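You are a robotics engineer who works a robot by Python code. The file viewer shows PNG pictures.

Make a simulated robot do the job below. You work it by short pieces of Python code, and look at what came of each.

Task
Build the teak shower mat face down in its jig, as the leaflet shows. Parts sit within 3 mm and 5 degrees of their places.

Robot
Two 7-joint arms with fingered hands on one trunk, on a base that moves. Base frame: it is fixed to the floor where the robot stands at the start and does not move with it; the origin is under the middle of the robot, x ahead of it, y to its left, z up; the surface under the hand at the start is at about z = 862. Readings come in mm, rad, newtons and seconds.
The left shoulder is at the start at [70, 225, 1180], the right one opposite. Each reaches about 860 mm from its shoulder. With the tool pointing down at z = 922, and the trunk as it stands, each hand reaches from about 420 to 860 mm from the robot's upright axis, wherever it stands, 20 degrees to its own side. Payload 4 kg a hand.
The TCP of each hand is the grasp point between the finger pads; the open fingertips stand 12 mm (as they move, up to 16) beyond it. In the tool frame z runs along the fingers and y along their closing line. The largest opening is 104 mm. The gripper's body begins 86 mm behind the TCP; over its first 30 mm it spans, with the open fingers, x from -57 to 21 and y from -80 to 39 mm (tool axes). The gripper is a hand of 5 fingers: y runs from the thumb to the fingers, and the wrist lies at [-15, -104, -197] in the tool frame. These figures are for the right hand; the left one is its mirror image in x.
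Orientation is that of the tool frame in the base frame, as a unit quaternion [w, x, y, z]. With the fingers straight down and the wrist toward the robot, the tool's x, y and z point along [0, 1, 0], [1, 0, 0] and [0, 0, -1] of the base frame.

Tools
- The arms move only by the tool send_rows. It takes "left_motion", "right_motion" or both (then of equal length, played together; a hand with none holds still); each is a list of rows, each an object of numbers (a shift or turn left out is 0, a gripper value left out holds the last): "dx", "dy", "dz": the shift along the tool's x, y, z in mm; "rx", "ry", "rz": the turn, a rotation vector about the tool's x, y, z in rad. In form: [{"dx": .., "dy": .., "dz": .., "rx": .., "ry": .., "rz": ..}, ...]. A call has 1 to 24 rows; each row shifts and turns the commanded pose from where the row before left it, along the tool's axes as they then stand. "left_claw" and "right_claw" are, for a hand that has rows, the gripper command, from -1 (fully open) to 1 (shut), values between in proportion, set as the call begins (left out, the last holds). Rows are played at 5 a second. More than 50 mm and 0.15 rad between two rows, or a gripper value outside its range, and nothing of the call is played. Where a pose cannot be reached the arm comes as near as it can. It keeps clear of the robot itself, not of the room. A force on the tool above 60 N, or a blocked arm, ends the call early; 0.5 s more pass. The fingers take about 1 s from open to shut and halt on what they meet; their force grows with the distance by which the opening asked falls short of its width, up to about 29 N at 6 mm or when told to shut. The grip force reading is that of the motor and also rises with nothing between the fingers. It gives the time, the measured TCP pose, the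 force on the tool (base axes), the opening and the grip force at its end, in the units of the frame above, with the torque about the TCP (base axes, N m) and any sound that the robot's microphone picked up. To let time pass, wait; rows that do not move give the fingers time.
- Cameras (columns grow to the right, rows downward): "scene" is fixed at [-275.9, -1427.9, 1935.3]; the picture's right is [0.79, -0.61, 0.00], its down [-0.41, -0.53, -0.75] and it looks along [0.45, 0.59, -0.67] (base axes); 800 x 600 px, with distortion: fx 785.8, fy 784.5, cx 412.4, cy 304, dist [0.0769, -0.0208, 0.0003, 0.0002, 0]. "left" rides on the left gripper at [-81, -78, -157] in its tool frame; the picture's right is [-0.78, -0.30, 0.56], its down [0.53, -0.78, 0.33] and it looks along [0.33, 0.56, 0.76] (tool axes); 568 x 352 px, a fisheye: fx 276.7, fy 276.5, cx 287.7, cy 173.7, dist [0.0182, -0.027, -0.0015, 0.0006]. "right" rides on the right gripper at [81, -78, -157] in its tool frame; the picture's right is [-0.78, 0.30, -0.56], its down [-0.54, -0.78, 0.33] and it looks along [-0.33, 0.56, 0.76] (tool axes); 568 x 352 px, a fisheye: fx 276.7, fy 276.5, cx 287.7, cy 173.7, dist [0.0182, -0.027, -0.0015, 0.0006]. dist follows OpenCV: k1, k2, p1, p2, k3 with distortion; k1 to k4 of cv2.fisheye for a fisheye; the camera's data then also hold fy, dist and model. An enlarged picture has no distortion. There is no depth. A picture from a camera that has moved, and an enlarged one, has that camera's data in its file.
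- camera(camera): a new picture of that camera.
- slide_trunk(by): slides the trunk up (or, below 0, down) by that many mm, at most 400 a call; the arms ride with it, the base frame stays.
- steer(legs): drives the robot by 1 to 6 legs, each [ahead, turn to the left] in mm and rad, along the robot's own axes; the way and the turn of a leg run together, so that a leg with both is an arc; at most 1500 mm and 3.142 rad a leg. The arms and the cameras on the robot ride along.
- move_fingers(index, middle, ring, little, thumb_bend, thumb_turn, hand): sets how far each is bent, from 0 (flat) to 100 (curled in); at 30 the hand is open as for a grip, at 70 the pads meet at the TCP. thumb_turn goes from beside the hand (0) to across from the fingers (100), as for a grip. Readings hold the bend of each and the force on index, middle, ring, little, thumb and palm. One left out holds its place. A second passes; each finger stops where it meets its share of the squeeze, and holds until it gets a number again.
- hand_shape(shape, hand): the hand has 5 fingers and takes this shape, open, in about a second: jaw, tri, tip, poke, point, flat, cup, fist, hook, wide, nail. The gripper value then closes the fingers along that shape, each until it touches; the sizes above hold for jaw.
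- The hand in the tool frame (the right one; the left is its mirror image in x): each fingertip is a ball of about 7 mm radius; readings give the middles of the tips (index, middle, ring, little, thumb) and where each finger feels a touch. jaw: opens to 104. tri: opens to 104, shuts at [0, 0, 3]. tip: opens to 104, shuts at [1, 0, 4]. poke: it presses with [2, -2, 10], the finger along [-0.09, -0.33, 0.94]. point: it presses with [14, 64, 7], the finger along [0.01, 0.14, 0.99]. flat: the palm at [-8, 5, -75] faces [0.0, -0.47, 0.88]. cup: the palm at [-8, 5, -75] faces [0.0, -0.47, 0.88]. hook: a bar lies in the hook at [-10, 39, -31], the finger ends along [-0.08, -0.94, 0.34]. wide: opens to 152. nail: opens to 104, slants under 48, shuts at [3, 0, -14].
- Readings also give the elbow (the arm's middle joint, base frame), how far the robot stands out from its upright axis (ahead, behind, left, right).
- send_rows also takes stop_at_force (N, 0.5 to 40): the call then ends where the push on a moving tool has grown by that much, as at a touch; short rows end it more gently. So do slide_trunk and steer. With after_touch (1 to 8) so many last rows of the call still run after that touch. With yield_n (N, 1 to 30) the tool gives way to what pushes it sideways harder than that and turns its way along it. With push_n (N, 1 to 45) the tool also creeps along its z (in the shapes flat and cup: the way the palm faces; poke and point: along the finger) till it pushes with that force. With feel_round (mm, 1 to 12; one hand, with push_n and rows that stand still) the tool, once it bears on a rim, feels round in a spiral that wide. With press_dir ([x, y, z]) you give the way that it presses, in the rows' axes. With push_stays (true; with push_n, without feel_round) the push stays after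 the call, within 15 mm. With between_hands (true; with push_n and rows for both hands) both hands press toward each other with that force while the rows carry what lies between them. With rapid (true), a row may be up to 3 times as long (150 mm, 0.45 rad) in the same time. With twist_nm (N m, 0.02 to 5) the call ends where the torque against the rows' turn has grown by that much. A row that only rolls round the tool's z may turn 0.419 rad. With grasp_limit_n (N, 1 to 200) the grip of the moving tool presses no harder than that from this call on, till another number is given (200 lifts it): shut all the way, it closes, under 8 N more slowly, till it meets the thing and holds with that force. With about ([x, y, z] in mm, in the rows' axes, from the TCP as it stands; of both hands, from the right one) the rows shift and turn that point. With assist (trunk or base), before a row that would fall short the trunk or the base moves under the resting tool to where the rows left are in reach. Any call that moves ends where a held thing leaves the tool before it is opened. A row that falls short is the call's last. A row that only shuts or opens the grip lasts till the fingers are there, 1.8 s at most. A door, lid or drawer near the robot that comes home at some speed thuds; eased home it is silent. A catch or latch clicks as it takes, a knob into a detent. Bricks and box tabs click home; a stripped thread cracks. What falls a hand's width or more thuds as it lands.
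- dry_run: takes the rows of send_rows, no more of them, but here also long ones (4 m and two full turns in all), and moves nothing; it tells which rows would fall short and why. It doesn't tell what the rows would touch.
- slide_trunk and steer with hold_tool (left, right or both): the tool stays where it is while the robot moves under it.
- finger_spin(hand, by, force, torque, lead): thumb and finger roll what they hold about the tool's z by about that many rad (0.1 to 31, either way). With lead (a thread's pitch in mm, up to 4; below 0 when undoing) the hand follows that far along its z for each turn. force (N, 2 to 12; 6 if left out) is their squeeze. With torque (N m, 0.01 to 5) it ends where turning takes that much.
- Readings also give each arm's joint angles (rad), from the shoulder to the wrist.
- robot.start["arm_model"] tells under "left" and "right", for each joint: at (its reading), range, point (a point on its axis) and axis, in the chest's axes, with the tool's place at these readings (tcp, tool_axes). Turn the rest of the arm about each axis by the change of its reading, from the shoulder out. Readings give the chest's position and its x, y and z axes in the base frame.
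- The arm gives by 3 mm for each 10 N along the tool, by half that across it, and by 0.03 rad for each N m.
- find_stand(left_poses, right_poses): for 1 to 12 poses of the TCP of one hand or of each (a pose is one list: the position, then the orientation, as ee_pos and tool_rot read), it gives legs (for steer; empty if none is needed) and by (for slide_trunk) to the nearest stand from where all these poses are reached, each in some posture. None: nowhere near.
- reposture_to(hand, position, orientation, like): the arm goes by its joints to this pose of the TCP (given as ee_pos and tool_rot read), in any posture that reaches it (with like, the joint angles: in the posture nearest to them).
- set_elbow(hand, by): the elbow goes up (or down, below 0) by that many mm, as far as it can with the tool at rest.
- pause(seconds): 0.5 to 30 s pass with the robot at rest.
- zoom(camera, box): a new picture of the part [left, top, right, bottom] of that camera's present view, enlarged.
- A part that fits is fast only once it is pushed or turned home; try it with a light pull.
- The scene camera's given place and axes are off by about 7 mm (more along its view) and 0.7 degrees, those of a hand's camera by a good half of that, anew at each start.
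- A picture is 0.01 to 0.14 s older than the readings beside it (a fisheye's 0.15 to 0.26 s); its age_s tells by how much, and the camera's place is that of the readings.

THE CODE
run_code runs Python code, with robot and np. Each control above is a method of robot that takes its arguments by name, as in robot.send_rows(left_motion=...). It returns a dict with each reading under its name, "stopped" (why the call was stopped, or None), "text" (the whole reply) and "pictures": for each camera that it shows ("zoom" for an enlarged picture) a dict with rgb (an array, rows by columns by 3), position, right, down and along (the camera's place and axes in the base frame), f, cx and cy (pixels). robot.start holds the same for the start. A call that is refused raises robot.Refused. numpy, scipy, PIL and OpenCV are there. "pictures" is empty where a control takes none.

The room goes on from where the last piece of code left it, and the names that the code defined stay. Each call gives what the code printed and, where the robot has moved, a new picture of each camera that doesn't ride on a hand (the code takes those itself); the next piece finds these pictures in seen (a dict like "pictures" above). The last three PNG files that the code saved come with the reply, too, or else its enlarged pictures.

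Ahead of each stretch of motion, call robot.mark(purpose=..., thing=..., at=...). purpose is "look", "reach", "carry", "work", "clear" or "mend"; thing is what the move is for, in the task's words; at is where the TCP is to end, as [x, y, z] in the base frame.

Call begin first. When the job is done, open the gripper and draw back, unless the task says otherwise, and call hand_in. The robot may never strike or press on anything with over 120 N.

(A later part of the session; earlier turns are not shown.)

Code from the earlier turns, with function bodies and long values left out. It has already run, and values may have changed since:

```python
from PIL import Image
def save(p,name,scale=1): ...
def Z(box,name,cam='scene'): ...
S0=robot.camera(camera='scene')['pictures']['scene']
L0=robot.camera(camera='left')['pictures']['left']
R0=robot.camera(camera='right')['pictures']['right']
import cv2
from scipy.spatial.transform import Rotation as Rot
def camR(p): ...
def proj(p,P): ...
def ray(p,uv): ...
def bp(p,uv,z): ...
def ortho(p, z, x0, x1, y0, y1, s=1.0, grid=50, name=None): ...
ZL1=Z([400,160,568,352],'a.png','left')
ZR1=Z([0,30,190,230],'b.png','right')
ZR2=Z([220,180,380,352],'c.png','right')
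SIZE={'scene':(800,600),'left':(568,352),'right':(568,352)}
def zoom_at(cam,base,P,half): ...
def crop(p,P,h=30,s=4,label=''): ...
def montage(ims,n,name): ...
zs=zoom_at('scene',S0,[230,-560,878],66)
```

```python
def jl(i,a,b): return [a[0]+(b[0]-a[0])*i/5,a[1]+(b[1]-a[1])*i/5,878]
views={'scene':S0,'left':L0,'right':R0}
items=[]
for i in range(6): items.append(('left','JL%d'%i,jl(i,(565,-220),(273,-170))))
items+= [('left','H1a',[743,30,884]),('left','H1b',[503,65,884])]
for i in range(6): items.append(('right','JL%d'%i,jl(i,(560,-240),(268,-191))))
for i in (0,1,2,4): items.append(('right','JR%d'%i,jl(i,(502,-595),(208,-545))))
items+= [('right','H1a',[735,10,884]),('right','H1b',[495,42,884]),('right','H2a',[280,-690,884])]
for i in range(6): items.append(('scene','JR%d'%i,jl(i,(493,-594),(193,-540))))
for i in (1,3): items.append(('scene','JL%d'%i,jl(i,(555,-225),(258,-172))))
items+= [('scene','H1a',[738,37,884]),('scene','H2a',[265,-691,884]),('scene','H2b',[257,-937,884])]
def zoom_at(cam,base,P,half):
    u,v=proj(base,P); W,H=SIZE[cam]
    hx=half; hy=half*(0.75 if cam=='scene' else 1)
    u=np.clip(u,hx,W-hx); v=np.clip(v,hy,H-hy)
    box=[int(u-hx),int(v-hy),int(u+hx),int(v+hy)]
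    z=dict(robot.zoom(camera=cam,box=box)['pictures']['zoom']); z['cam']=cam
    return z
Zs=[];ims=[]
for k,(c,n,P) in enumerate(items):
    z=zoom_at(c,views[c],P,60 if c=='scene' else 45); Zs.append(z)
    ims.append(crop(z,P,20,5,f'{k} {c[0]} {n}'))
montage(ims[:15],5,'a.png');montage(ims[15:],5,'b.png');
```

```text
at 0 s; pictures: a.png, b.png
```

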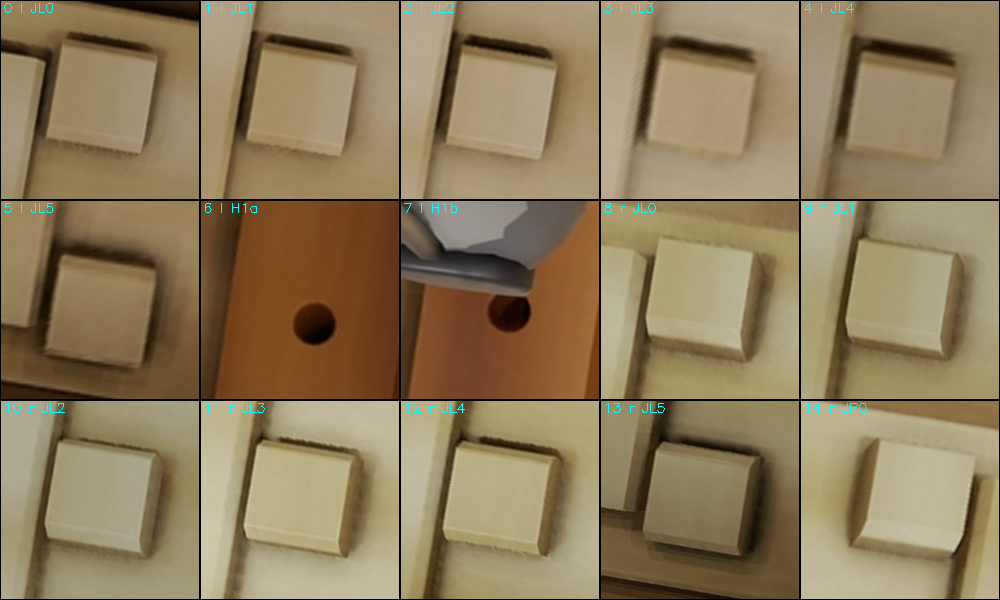

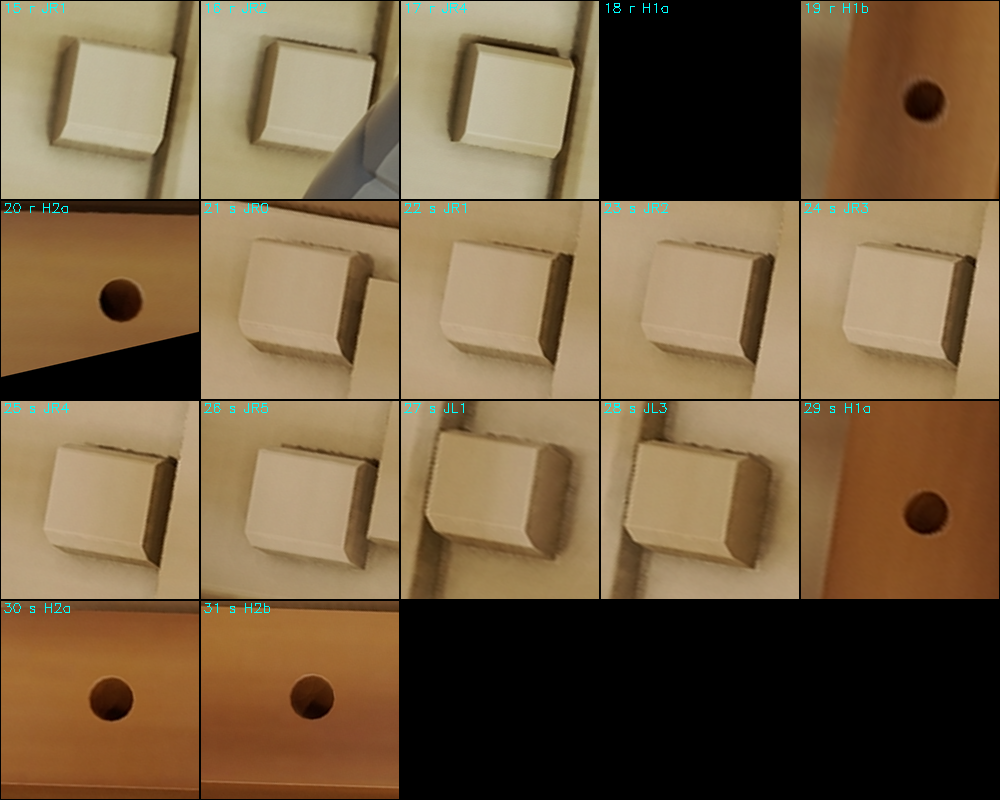

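```python
from scipy.optimize import least_squares
picks={0:(102,96),1:(102,97),2:(101.5,99),3:(101.5,101.5),4:(101,104.5),5:(101,108.5),6:(114,123),7:(109,112),8:(100,82),9:(100,85),10:(100,87),11:(99,91),12:(97.5,93.5),13:(97,96.5),14:(120.5,87),15:(122,89),16:(120.5,92.5),17:(120.5,98),19:(124,101),20:(121,100),21:(95,86.5),22:(96,88.5),23:(97,90.5),24:(99,92),25:(101,94.5),26:(102,96.5),27:(82.5,77.5),28:(82,88),29:(126,112),30:(111,98),31:(112,97)}
OBS=[]  # (cam, viewid, picture meta, name, uv)
def meta(p): return {k:v for k,v in p.items() if k!='rgb'}
for k,(c,r_) in picks.items():
    cam,n,P=items[k]; Q=[P[0]+20-r_/5,P[1]+20-c/5,P[2]]
    OBS.append((cam,cam+'0',meta(Zs[k]),n,proj(Zs[k],Q)))
    print(cam,n,np.round(Q,1))
def corr(p,e):
    q=dict(p); R=camR(p)
    Rn=Rot.from_rotvec(e[3:6]).as_matrix()@R
    q['position']=np.asarray(p['position'])+R.T@e[:3]
    q['right'],q['down'],q['along']=Rn
    return q
def jigpt(j,n):
    cx,cy,yaw,zt,pitch,hl=j; i=int(n[2]); s=1 if n[1]=='L' else -1
    a=np.array([np.cos(yaw),np.sin(yaw)]); b=np.array([-a[1],a[0]])
    return np.r_[np.array([cx,cy])+a*(2.5-i)*pitch+b*s*hl,zt]
cams=['scene','left','right']
def unpack(x):
    E={c:x[6*i:6*i+6] for i,c in enumerate(cams)}; j=x[18:24]
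    H={n:np.r_[x[25+2*i:27+2*i],x[24]] for i,n in enumerate(['H1a','H1b','H2a','H2b'])}
    return E,j,H
def res(x):
    E,j,H=unpack(x); r=[]
    for cam,vid,p,n,uv in OBS:
        P=jigpt(j,n) if n[0]=='J' else H[n]
        q=corr(p,E[cam]); d=np.linalg.norm(P-q['position'])
        dr=ray(q,uv)[0]; v=(P-q['position']); r+=list(np.cross(v,dr)/0.3)
    for c in cams:
        s=1 if c=='scene' else 0.6
        r+=list(E[c][:3]/(5*s))+list(E[c][3:]/(0.009*s))
    r.append((j[3]-877)/4); r.append((x[24]-884)/4)
    r.append((np.linalg.norm(H['H1a']-H['H1b'])-np.linalg.norm(H['H2a']-H['H2b']))/0.1)
    return np.array(r)
x0=np.r_[np.zeros(18),385,-390,-0.16,878,60,182,884,738,25,500,60,270,-693,260,-935]
sol=least_squares(res,x0); E,j,H=unpack(sol.x)
np.set_printoptions(precision=3,suppress=True,linewidth=160)
print(sol.cost,E,j,H,np.degrees(j[2]),np.linalg.norm(H['H1a']-H['H1b']))
print(np.sqrt(np.diag(np.linalg.inv(sol.jac.T@sol.jac))))
print(np.round(sol.fun[:3*len(OBS)].reshape(-1,3)*0.3,1).T)
```

```text
left JL0 [ 565.8 -220.4  878. ]
left JL1 [ 507.2 -210.4  878. ]
left JL2 [ 448.4 -200.3  878. ]
left JL3 [ 389.5 -190.3  878. ]
left JL4 [ 330.5 -180.2  878. ]
left JL5 [ 271.3 -170.2  878. ]
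left H1a [738.4  27.2 884. ]
left H1b [500.6  63.2 884. ]
right JL0 [ 563.6 -240.   878. ]
right JL1 [ 504.6 -230.2  878. ]
right JL2 [ 445.8 -220.4  878. ]
right JL3 [ 386.6 -210.4  878. ]
right JL4 [ 327.7 -200.3  878. ]
right JL5 [ 268.7 -190.4  878. ]
right JR0 [ 504.6 -599.1  878. ]
right JR1 [ 445.4 -589.4  878. ]
right JR2 [ 385.9 -579.1  878. ]
right JR4 [ 267.2 -559.1  878. ]
right H1b [494.8  37.2 884. ]
right H2a [ 280.  -694.2  884. ]
scene JR0 [ 495.7 -593.   878. ]
scene JR1 [ 435.3 -582.4  878. ]
scene JR2 [ 374.9 -571.8  878. ]
scene JR3 [ 314.6 -561.4  878. ]
scene JR4 [ 254.1 -551.   878. ]
scene JR5 [ 193.7 -540.4  878. ]
scene JL1 [ 500.1 -210.9  878. ]
scene JL3 [ 379.2 -189.6  878. ]
scene H1a [735.6  31.8 884. ]
scene H2a [ 265.4 -693.2  884. ]
scene H2b [ 257.6 -939.4  884. ]
16.639901447265043 {'scene': array([ 1.367, -4.049,  5.513,  0.005, -0.007,  0.007]), 'left': array([-0.445, -4.554, -4.561, -0.002, -0.012,  0.008]), 'right': array([-0.953,  0.416, -4.343, -0.002,  0.005, -0.004])} [ 386.001 -390.195   -0.168  871.928   61.386  186.231] {'H1a': array([744.031,  21.322, 875.498]), 'H1b': array([500.996,  57.949, 875.498]), 'H2a': array([ 277.006, -697.824,  875.498]), 'H2b': array([ 270.289, -943.51 ,  875.498])} -9.642247527724267 245.7794723720459
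[3.704 2.484 4.52  0.001 0.002 0.002 2.26  2.268 1.865 0.003 0.003 0.003 1.994 2.044 1.883 0.002 0.002 0.002 2.12  2.202 0.003 1.963 0.201 0.621 1.967 2.956
 3.101 2.61  3.016 2.202 2.299 2.511 2.625]
[[ 0.  -0.   0.  -0.   0.  -0.   0.   0.1  0.1 -0.  -0.1 -0.1  0.1  0.   0.2 -0.1  0.1 -0.1 -0.1  0.  -0.   0.   0.1 -0.  -0.1 -0.1  0.1  0.1 -0.1 -0.   0. ]
 [ 0.4  0.  -0.1 -0.2 -0.2  0.1 -0.1  0.1 -0.  -0.  -0.2  0.1  0.   0.1  0.  -0.1  0.   0.1 -0.   0.  -0.1  0.   0.1  0.   0.1  0.1 -0.1 -0.2  0.1 -0.  -0. ]
 [-0.1 -0.   0.   0.   0.   0.  -0.   0.   0.1 -0.  -0.1 -0.   0.   0.1  0.1  0.   0.  -0.  -0.1 -0.  -0.1  0.   0.1  0.   0.   0.   0.  -0.1  0.1 -0.   0. ]]
at 0 s; pictures: none, as the robot has not moved
```

```python
def res(x):
    E,j,H=unpack(x); r=[]
    for cam,vid,p,n,uv in OBS:
        P=jigpt(j,n) if n[0]=='J' else H[n]
        q=corr(p,E[cam]); dr=ray(q,uv)[0]; v=(P-q['position']); r+=list(np.cross(v,dr)/0.2)
    for c in cams:
        s=1 if c=='scene' else 0.6
        r+=list(E[c][:3]/(5*s))+list(E[c][3:]/(0.009*s))
    r.append((np.linalg.norm(H['H1a']-H['H1b'])-np.linalg.norm(H['H2a']-H['H2b']))/0.1)
    return np.array(r)
sol=least_squares(res,sol.x); E,j,H=unpack(sol.x)
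print(sol.cost,E,j,H,np.degrees(j[2]),np.linalg.norm(H['H1a']-H['H1b']))
print(np.sqrt(np.diag(np.linalg.inv(sol.jac.T@sol.jac))))
def C(p,cam=None): return corr(p,E[cam or p['cam']])
z1=zoom_at('scene',S0,[430,-1040,870],45); save(z1,'a.png')
z2=zoom_at('scene',S0,[250,-940,870],45); save(z2,'b.png')
z3=zoom_at('scene',S0,[180,-730,880],66); save(z3,'c.png')
```

```text
15.20330731428028 {'scene': array([ 2.279,  0.155,  1.367,  0.006, -0.007,  0.006]), 'left': array([-0.536, -3.113, -0.75 , -0.003, -0.015,  0.009]), 'right': array([-3.093,  1.923, -1.089, -0.002,  0.005, -0.005])} [ 386.661 -390.625   -0.169  865.973   61.705  187.145] {'H1a': array([746.52 ,  22.824, 869.518]), 'H1b': array([502.318,  59.638, 869.518]), 'H2a': array([ 277.067, -699.743,  869.518]), 'H2b': array([ 270.314, -946.61 ,  869.518])} -9.654823082992477 246.96131817420337
[3.641 2.556 4.703 0.001 0.002 0.002 2.224 2.243 2.164 0.003 0.002 0.003 2.112 2.018 2.042 0.002 0.001 0.002 2.071 2.145 0.003 2.702 0.223 0.682 2.7   2.966
 3.099 2.575 3.023 2.136 2.273 2.433 2.714]
at 0 s; pictures: a.png, b.png, c.png
```

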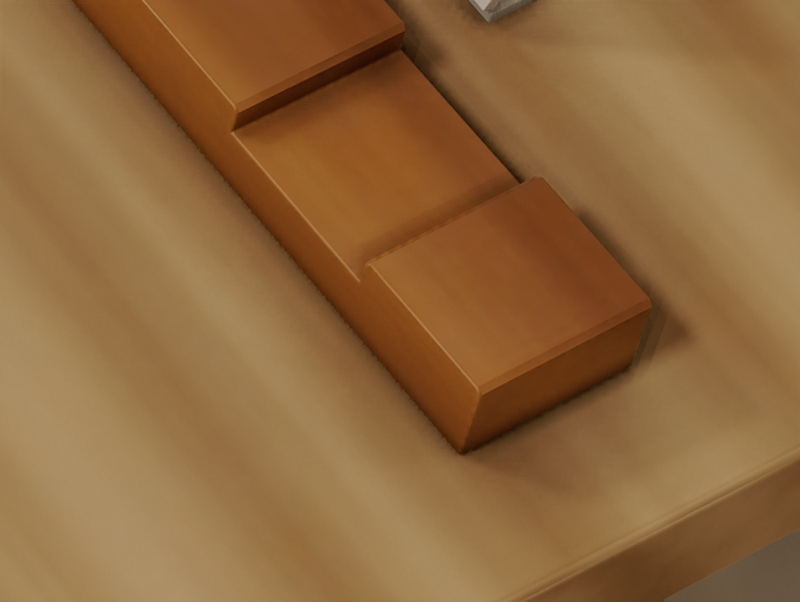

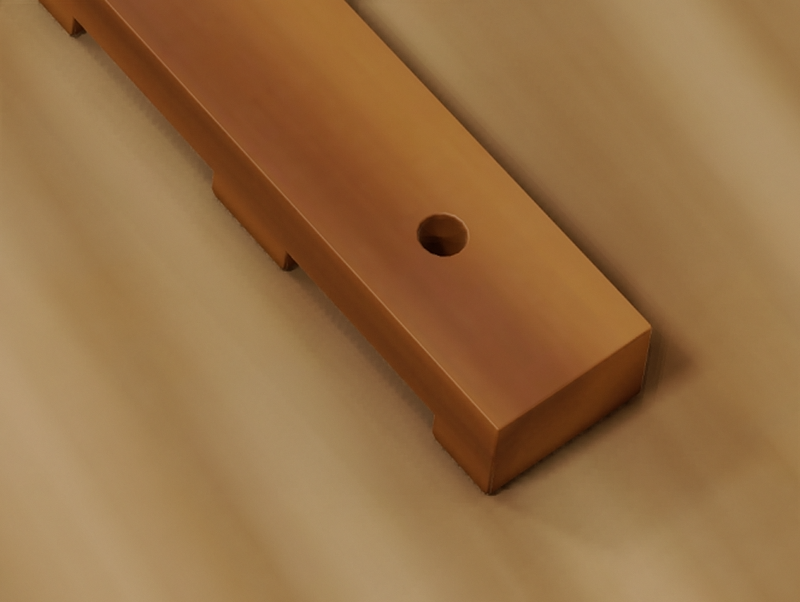

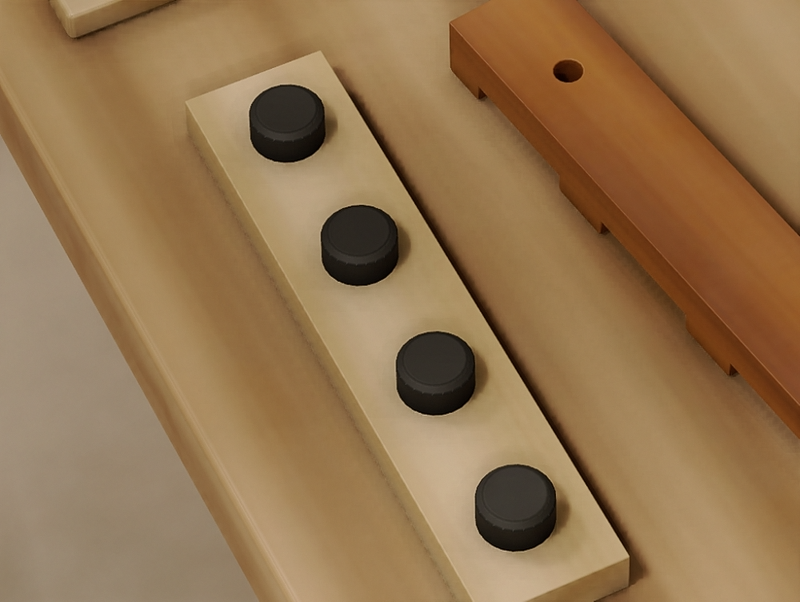

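```python
def height(p,uvb,uvt,zb):
    B=bp(p,uvb,zb); o=np.asarray(p['position']); d=ray(p,uvt)[0]
    t=np.dot(B[:2]-o[:2],d[:2])/np.dot(d[:2],d[:2]); T=o+t*d
    return B,T
ZT=851
c1,c2,c3=C(z1),C(z2),C(z3)
print(height(c1,(463,453),(479,394),ZT)); print(height(c1,(631,366),(652,308),ZT))
print(height(c2,(490,495),(498,430),ZT)); print(height(c2,(641,392),(652,327),ZT)); print(height(c2,(289,271),(291,252),ZT))
print(bp(c1,[(477,386),(648,298),(369,263),(541,178),(234,104),(400,24)],871))
print(bp(c1,[(232,131),(360,282),(402,49)],862))
print(height(c3,(629,586),(629,556),ZT))
ortho(C(zoom_at('scene',S0,[450,-860,870],130)),871,380,580,-1100,-640,2.5,50,'a.png')
ortho(C(zoom_at('left',L0,[740,-320,870],120)),871,560,900,-570,-90,2.4,50,'b.png')
ortho(C(zoom_at('left',L0,[540,-30,870],110)),871,250,800,-200,120,2,50,'c.png');
```

```text
(array([  432.481, -1073.303,   851.   ]), array([  432.23 , -1072.804,   868.949]))
(array([  470.437, -1079.391,   851.   ]), array([  470.468, -1079.458,   869.   ]))
(array([ 250.904, -983.036,  851.   ]), array([ 250.702, -982.799,  871.367]))
(array([ 286.111, -983.86 ,  851.   ]), array([ 286.074, -983.813,  871.35 ]))
(array([ 252.737, -927.391,  851.   ]), array([ 252.722, -927.374,  856.959]))
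[[  431.846 -1072.174   871.   ]
 [  470.139 -1078.298   871.   ]
 [  436.07  -1043.286   871.   ]
 [  474.641 -1049.719   871.   ]
 [  442.394 -1005.129   871.   ]
 [  480.077 -1011.357   871.   ]]
[[  443.707 -1005.43    862.   ]
 [  437.723 -1041.793   862.   ]
 [  482.462 -1011.873   862.   ]]
(array([ 190.916, -841.339,  851.   ]), array([ 190.81 , -841.255,  864.694]))
at 0 s; pictures: a.png, b.png, c.png
```

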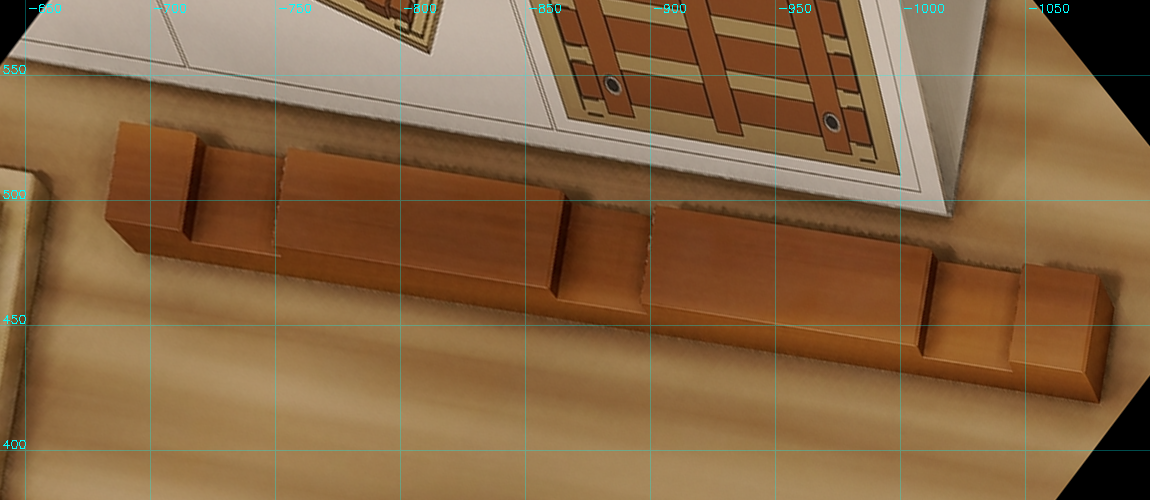

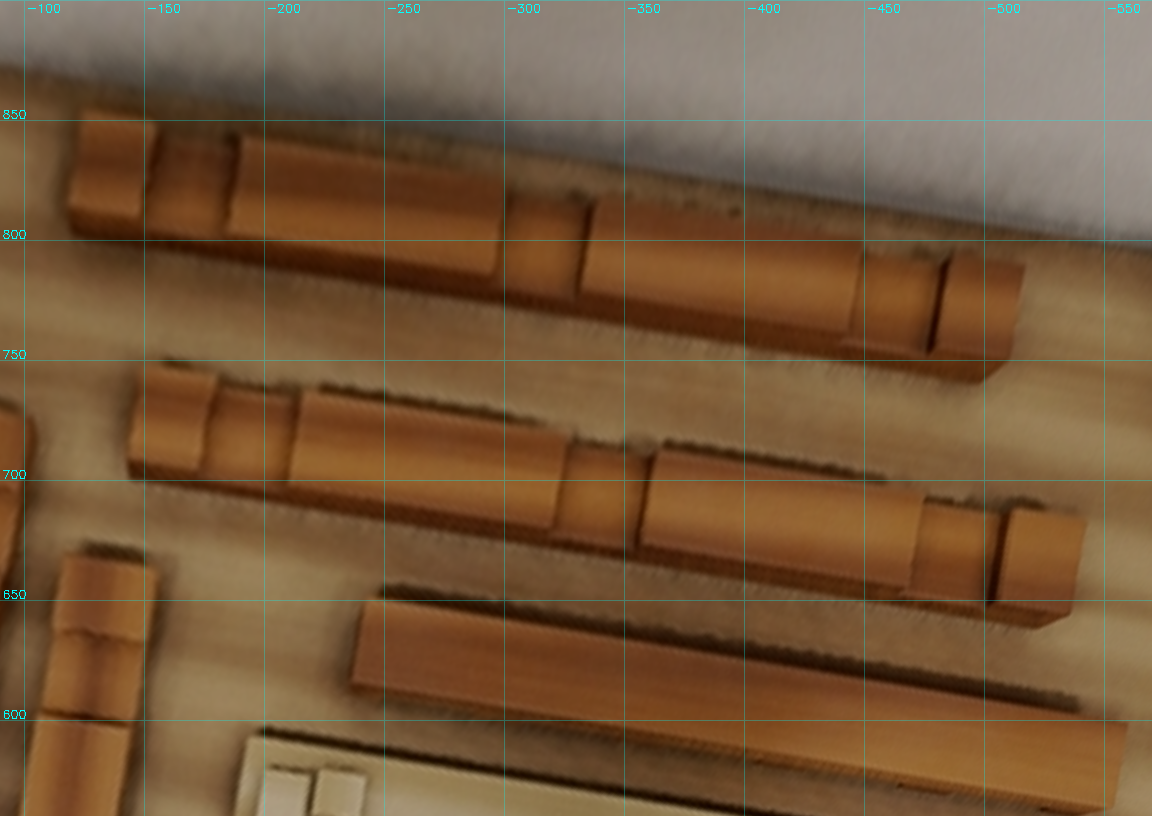

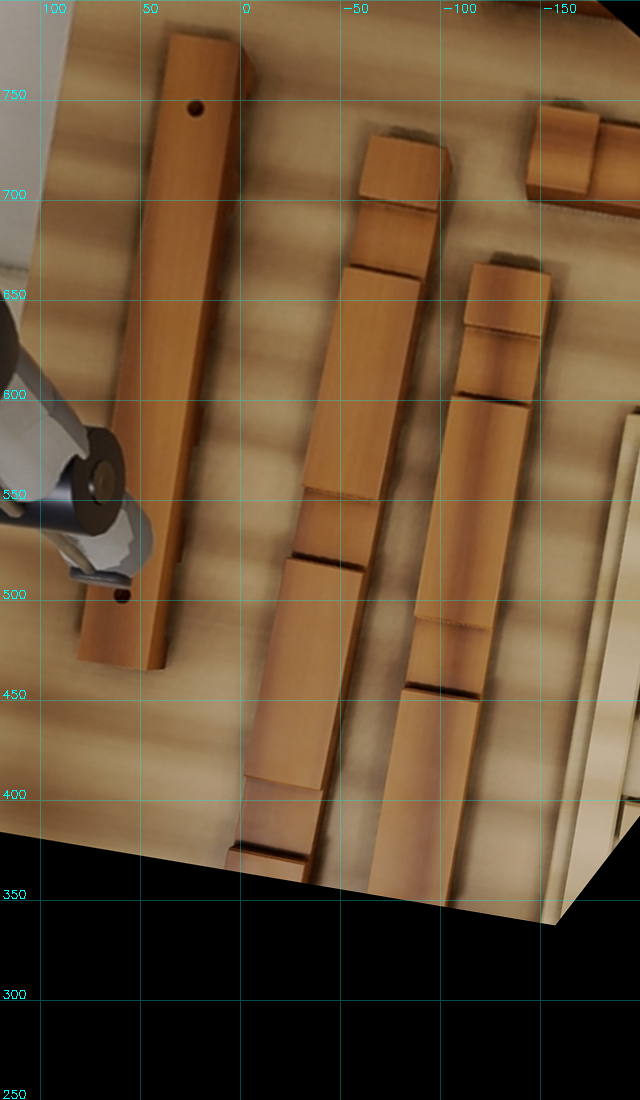

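```python
za=Z([270,0,400,98],'a.png'); zb=Z([640,380,800,560],'b.png'); zc=Z([230,0,530,225],'c.png')
```

```text
at 0 s; pictures: a.png, b.png, c.png
```

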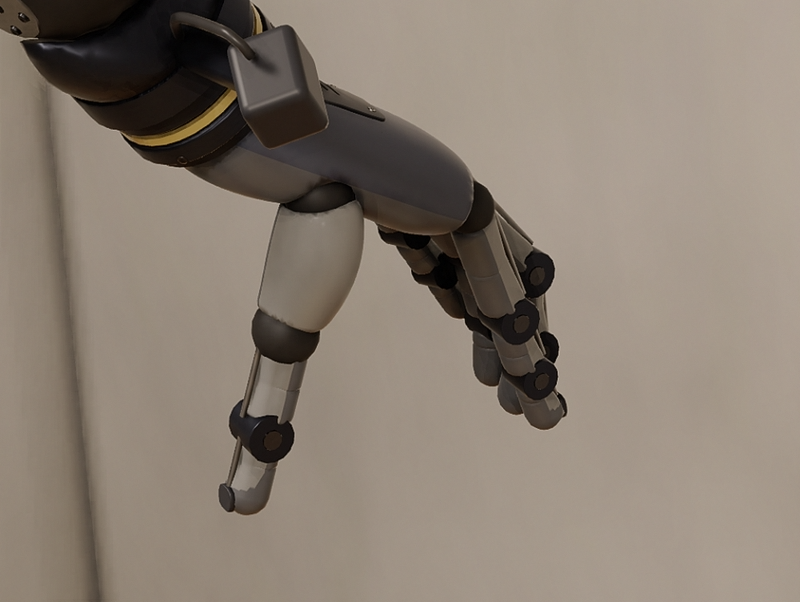

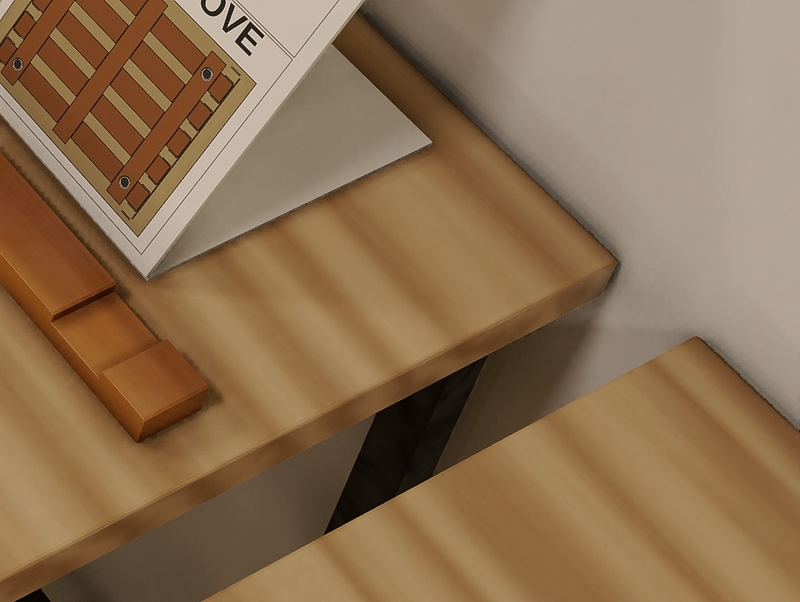

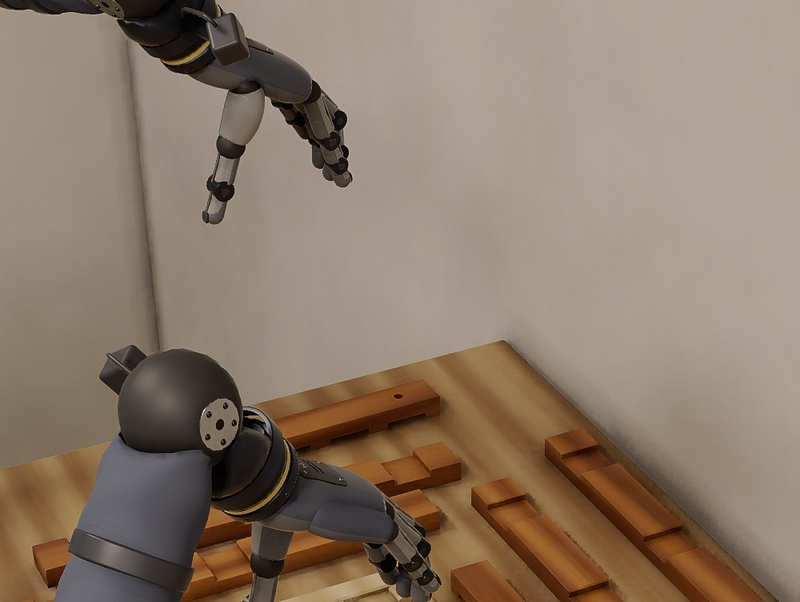

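```python
import time
DIM=dict(sL=396.,sW=39.,sH=20.,sD=8.,sN=36.,sP=149.,rL=320.,rW=35.,rH=20.,rD=8.,rN=40.,pitch=61.7,ch=1.5)
def profile(kind,D):
    c=D['ch']
    if kind=='slat':
        L,H,d,n=D['sL']/2,D['sH'],D['sD'],D['sN']/2
        pts=[(-L,0),(L,0),(L,H-c),(L-c,H)]
        for m in (D['sP'],0,-D['sP']): pts+=[(m+n+c,H),(m+n,H-c),(m+n,H-d),(m-n,H-d),(m-n,H-c),(m-n-c,H)]
        pts+=[(-L+c,H),(-L,H-c)]; W=D['sW']
    else:
        L,H,d,n=D['rL']/2,D['rH'],D['rD'],D['rN']/2
        pts=[(-L,c),(-L+c,0)]
        for k in (-2,-1,0,1,2):
            m=k*D['pitch']; pts+=[(m-n-c,0),(m-n,c),(m-n,d),(m+n,d),(m+n,c),(m+n+c,0)]
        pts+=[(L-c,0),(L,c),(L,H),(-L,H)]; W=D['rW']
    pts=np.array(pts); n=len(pts)
    # part frame: x across, y along, z up
    V=np.r_[np.c_[np.full(n,-W/2),pts],np.c_[np.full(n,W/2),pts]]
    return V,n
def topo(kind,D):
    V,n=profile(kind,D); N=[]
    for i in range(n):
        e=V[(i+1)%n]-V[i]; v=np.array([0,e[2],-e[1]]); N.append(v/np.linalg.norm(v))
    ed=[]
    for i in range(n):
        k=(i+1)%n
        ed+=[(i,k,N[i],np.array([-1.,0,0])),(i+n,k+n,N[i],np.array([1.,0,0])),(i,i+n,N[i],N[i-1])]
    faces=[list(range(n)),list(range(n,2*n))]+[[i,(i+1)%n,(i+1)%n+n,i+n] for i in range(n)]
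    return V,ed,faces
def T4(pos,R):
    T=np.eye(4);T[:3,:3]=R;T[:3,3]=pos;return T
def Rz(a): return Rot.from_euler('z',a).as_matrix()
def tf(T,P): return np.asarray(P)@T[:3,:3].T+T[:3,3]
def chroma(z):
    if 'chr' not in z:
        im=cv2.GaussianBlur(z['rgb'].astype(np.float32),(0,0),0.8)+2
        z['chr']=np.log(im[...,0]/im[...,1]); z['gb']=np.log(im[...,1]/im[...,2])
    return z['chr'],z['gb']
def samp(im,uv): return cv2.remap(im,uv[...,0].astype(np.float32),uv[...,1].astype(np.float32),cv2.INTER_LINEAR)
def edge_obs(z,q,kind,T,D,rng=3.0,step=4.0):
    # z: picture, q: its corrected camera; returns list of (i,k,uv)
    V,ed,faces=topo(kind,D); W=tf(T,V); uvV=proj(q,W); h,w=z['rgb'].shape[:2]
    ch,gb=chroma(z); o=np.asarray(q['position']); out=[]
    front=((W-o)@camR(q)[2])
    mask=np.zeros((h,w),np.uint8)
    if front.min()>15:
        for f in faces: cv2.fillPoly(mask,[np.round(np.clip(uvV[f],-1e5,1e5)*8).astype(np.int32)],1,shift=3)
    for i,k,n1,n2 in ed:
        A,B=W[i],W[k]; Ln=np.linalg.norm(B-A)
        if Ln<4: continue
        v=o-(A+B)/2; s1=v@(T[:3,:3]@n1); s2=v@(T[:3,:3]@n2)
        if s1*s2>=0: continue
        m=max(1,int((Ln-2)/step)); ts=(np.arange(m)+0.5)/m; ts=(1+ts*(Ln-2))/Ln
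        P=A+ts[:,None]*(B-A); e=(B-A)/Ln
        nn=np.cross(e,v); nn/=np.linalg.norm(nn)
        if nn@(T[:3,:3]@(n1+n2))<0: nn=-nn
        ds=np.arange(-rng-1.5,rng+1.51,0.15)
        Q=P[:,None]+ds[None,:,None]*nn; uv=proj(q,Q)
        ok=(uv[...,0].min(1)>2)&(uv[...,0].max(1)<w-3)&(uv[...,1].min(1)>2)&(uv[...,1].max(1)<h-3)
        if not ok.any(): continue
        uv=uv[ok]; P=P[ok]; cs=samp(ch,uv); gs=samp(gb,uv)
        uo=np.round(proj(q,P+0.9*nn)).astype(int)
        for a in range(len(P)):
            if mask[uo[a,1],uo[a,0]]: continue
            c=cs[a]; g=np.convolve(c,np.r_[-np.ones(6),0,np.ones(6)]/6,'same'); g[:10]=0; g[-10:]=0
            b=g.argmax()
            if g[b]<0.13 or b<=10 or b>=len(c)-11: continue
            ci=c[b-9:b-3].mean(); co=c[b+4:b+10].mean()
            if ci<0.40 or co>0.42 or gs[a,b+4:b+10].mean()<0.17: continue
            wv=np.clip(g[b-3:b+4]-0.6*g[b],0,None); dd=(wv*ds[b-3:b+4]).sum()/wv.sum()
            out.append((i,k,proj(q,P[a]+dd*nn)))
    return out
def campos_rays(z,obs): # rays in camera frame
    return ray(z,np.array([o[2] for o in obs]))@camR(z).T
def line_res(q,W,I,K,dc):
    d=dc@camR(q); A=W[I]; e=W[K]-A; n=np.cross(d,e); n/=np.linalg.norm(n,axis=1,keepdims=True)
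    return np.einsum('ij,ij->i',A-np.asarray(q['position']),n)
def draw(z,q,kind,T,D,obs=None,im=None):
    im=np.ascontiguousarray(z['rgb']).copy() if im is None else im
    V,ed,faces=topo(kind,D); W=tf(T,V); o=np.asarray(q['position'])
    for i,k,n1,n2 in ed:
        v=o-W[i]
        if v@(T[:3,:3]@n1)<0 and v@(T[:3,:3]@n2)<0: continue
        uv=proj(q,np.linspace(W[i],W[k],8))
        if np.abs(uv).max()<2500: cv2.polylines(im,[np.round(uv*8).astype(np.int32)],False,(0,255,255),1,cv2.LINE_AA,3)
    for ob in obs or []: cv2.circle(im,tuple(np.round(ob[2]).astype(int).tolist()),2,(255,0,255),-1)
    return im
d2=np.radians
PARTS={'A':['slat',801.7,-317.2,d2(-9.05)],'B':['slat',697.2,-342.2,d2(-8.9)],'C':['slat',471,-102.5,d2(-99.7)],'D':['slat',536,-47,d2(-101.1)],'E':['slat',481,-880.5,d2(-8.9)],
'M':['rail',607,-398,d2(-9.3)],'R1':['rail',624.4,41.2,d2(-98.6)],'R2':['rail',273.7,-823.2,d2(-1.6)]}
def partT(n,zt=None): k,x,y,a=PARTS[n]; return T4([x,y,ZT if zt is None else zt],Rz(a))
def infov(cam,base,P,m=6):
    u,v=proj(base,P); W,H=SIZE[cam]
    return m<u<W-m and m<v<H-m and (cam=='scene' or np.hypot(u-base['cx'],v-base['cy'])<295)
def part_zooms(cam,base,T,kind,mm=75):
    q=corr(base,E[cam]); out=[]; done=[]
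    for l in ((-160,-55,55,160) if kind=='slat' else (-120,0,120)):
        P=tf(T,[0,l,12])
        if not infov(cam,q,P): continue
        half=int(np.clip(mm*base['f']/np.linalg.norm(P-q['position'])*(1.2 if cam=='scene' else 1),66 if cam=='scene' else 40,110))
        out.append(zoom_at(cam,q,P,half))
    return out
t=time.time()
PZ=[]  # (view id, part, zoom)
for cam,base,names in (('scene',S0,['A','B','E','M','R1','R2','C','D']),('left',L0,['A','B','C','D','M','R1']),('right',R0,['A','B','C','D','M','R2'])):
    for n in names:
        for z in part_zooms(cam,base,partT(n),PARTS[n][0]): PZ.append((cam+'0',n,z))
print(len(PZ),time.time()-t)
ims=[]
for vid,n,z in PZ:
    ob=edge_obs(z,C(z),PARTS[n][0],partT(n),DIM); print(vid,n,len(ob),end='; ')
    if (vid,n) in (('left0','B'),('right0','C'),('scene0','R2')): ims.append(cv2.resize(draw(z,C(z),PARTS[n][0],partT(n),DIM,ob),(400,400)))
montage(ims,4,'a.png');
```

```text
64 108.58475232124329
scene0 A 65; scene0 A 89; scene0 A 104; scene0 A 73; scene0 B 29; scene0 B 60; scene0 B 72; scene0 B 68; scene0 E 75; scene0 E 100; scene0 E 95; scene0 E 63; scene0 M 15; scene0 M 29; scene0 M 20; scene0 R1 17; scene0 R1 42; scene0 R1 39; scene0 R2 41; scene0 R2 41; scene0 R2 34; scene0 C 17; scene0 C 32; scene0 C 25; scene0 C 23; scene0 D 22; scene0 D 25; scene0 D 37; scene0 D 34; left0 A 49; left0 A 75; left0 A 82; left0 A 39; left0 B 1; left0 B 59; left0 B 59; left0 B 50; left0 C 11; left0 C 10; left0 C 10; left0 D 49; left0 D 39; left0 D 32; left0 M 15; left0 M 14; left0 M 12; left0 R1 23; left0 R1 20; left0 R1 12; right0 A 21; right0 A 59; right0 A 75; right0 B 9; right0 B 17; right0 B 67; right0 B 67; right0 C 40; right0 C 62; right0 C 55; right0 D 88; right0 D 75; right0 M 31; right0 M 35; right0 M 17;
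at 0 s; pictures: a.png
```

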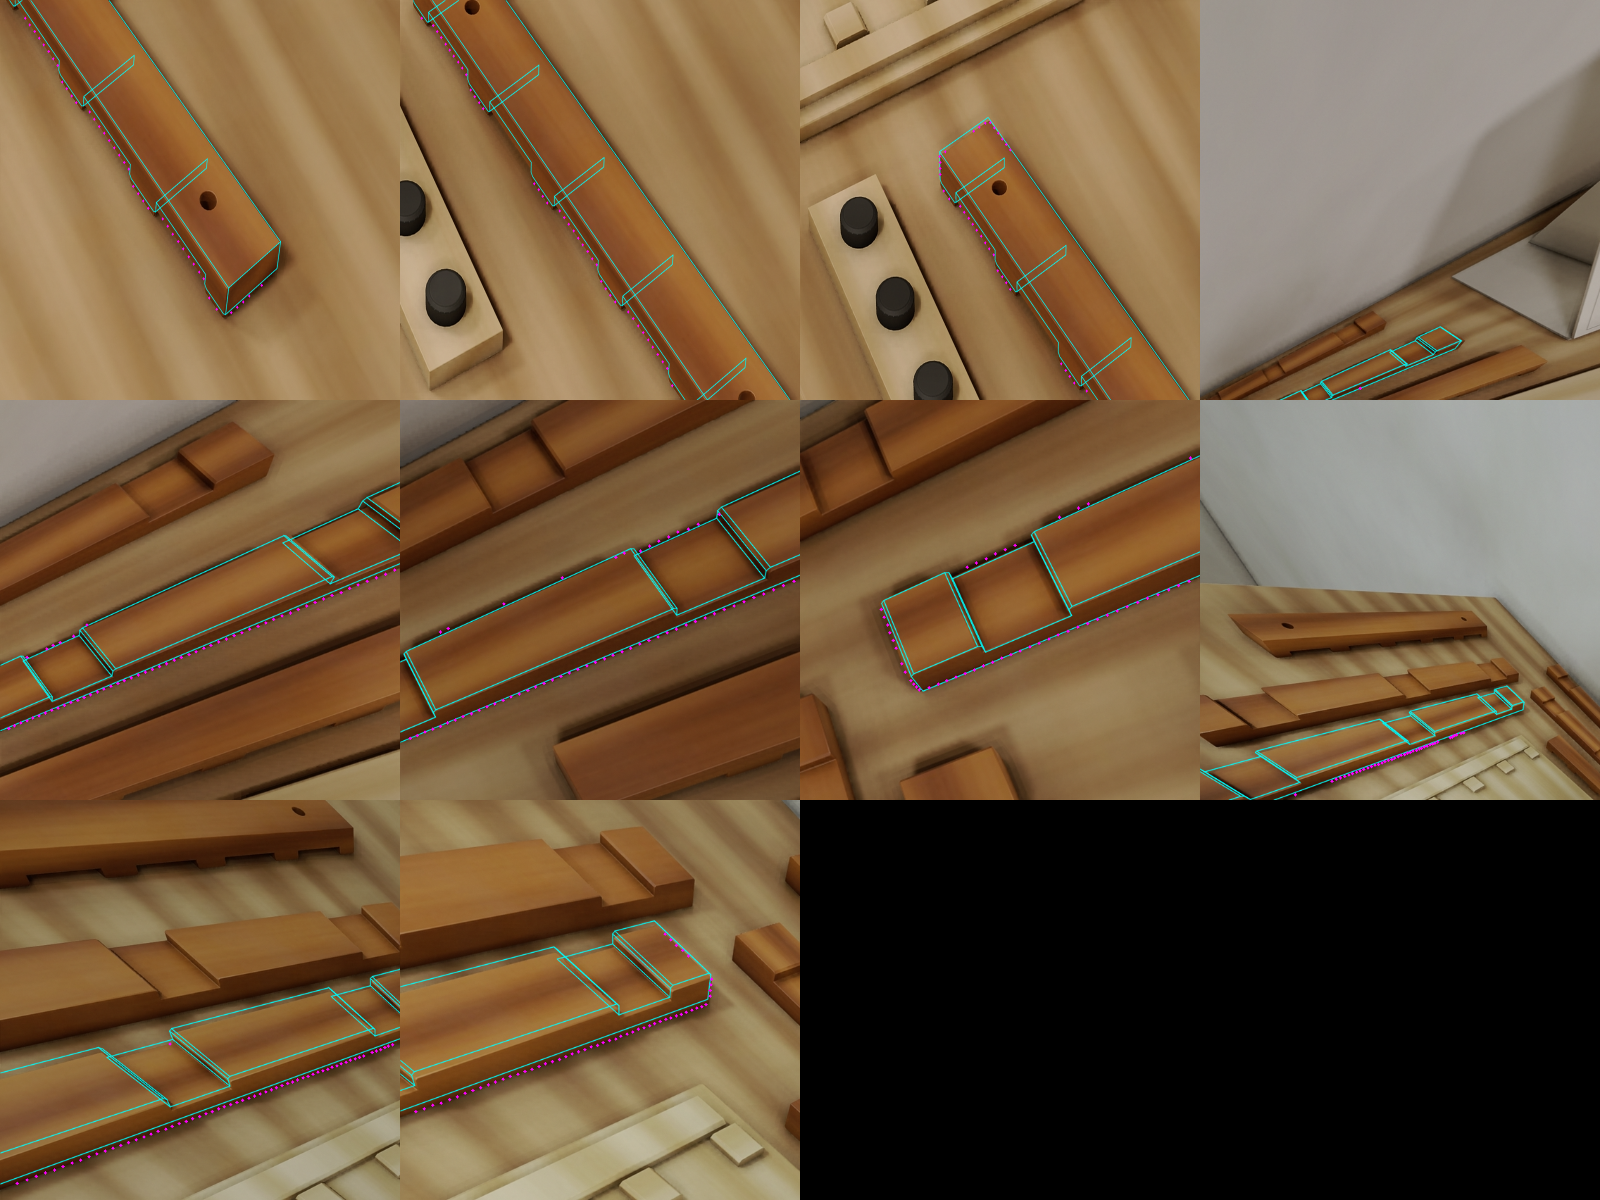

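```python
sel=[z for vid,n,z in PZ if (vid,n) in (('left0','B'),('right0','C'),('scene0','R2'))]
ims=[]
for z in (sel[1],sel[6],sel[9]):
    ch,gb=chroma(z); rb=ch+gb
    for m,lo,hi in ((ch,0,0.8),(rb,0.2,2.0)):
        ims.append(cv2.resize(cv2.applyColorMap(np.clip((m-lo)/(hi-lo)*255,0,255).astype(np.uint8),cv2.COLORMAP_JET)[...,::-1].copy(),(400,400)))
    r=z['rgb'].shape[0]//2
    print(np.round(ch[100:500:16,300],2)); print(np.round(gb[100:500:16,300],2))
montage(ims,2,'a.png');
```

```text
[0.54 0.48 0.45 0.45 0.45 0.49 0.49 0.51 0.54 0.54 0.55 0.67 0.64 0.65 0.38 0.36 0.32 0.3  0.28 0.25 0.22 0.2  0.2  0.19 0.18]
[0.78 0.72 0.69 0.71 0.71 0.75 0.64 0.6  0.63 0.61 0.63 1.   1.02 1.16 0.51 0.52 0.5  0.49 0.48 0.48 0.44 0.39 0.37 0.32 0.31]
[0.36 0.33 0.3  0.23 0.2  0.21 0.33 0.69 0.56 0.55 0.47 0.4  0.38 0.39 0.46 0.48 0.68 0.27 0.27 0.31 0.27 0.2  0.18 0.2  0.24]
[0.56 0.48 0.45 0.44 0.41 0.42 0.47 1.18 0.65 0.68 0.69 0.69 0.67 0.68 0.71 0.51 0.95 0.44 0.42 0.43 0.43 0.42 0.36 0.38 0.41]
[0.41 0.38 0.4  0.45 0.73 0.43 0.31 0.41 0.36 0.44 0.5  0.48 0.3  0.55 0.57 0.52 0.32 0.22 0.14 0.11 0.13 0.18 0.24 0.05 0.04]
[0.72 0.74 0.7  0.66 1.1  0.62 0.53 0.74 0.69 0.63 0.64 0.72 0.64 1.09 1.04 0.76 0.56 0.39 0.38 0.34 0.39 0.42 0.43 0.23 0.17]
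at 0 s; pictures: a.png
```

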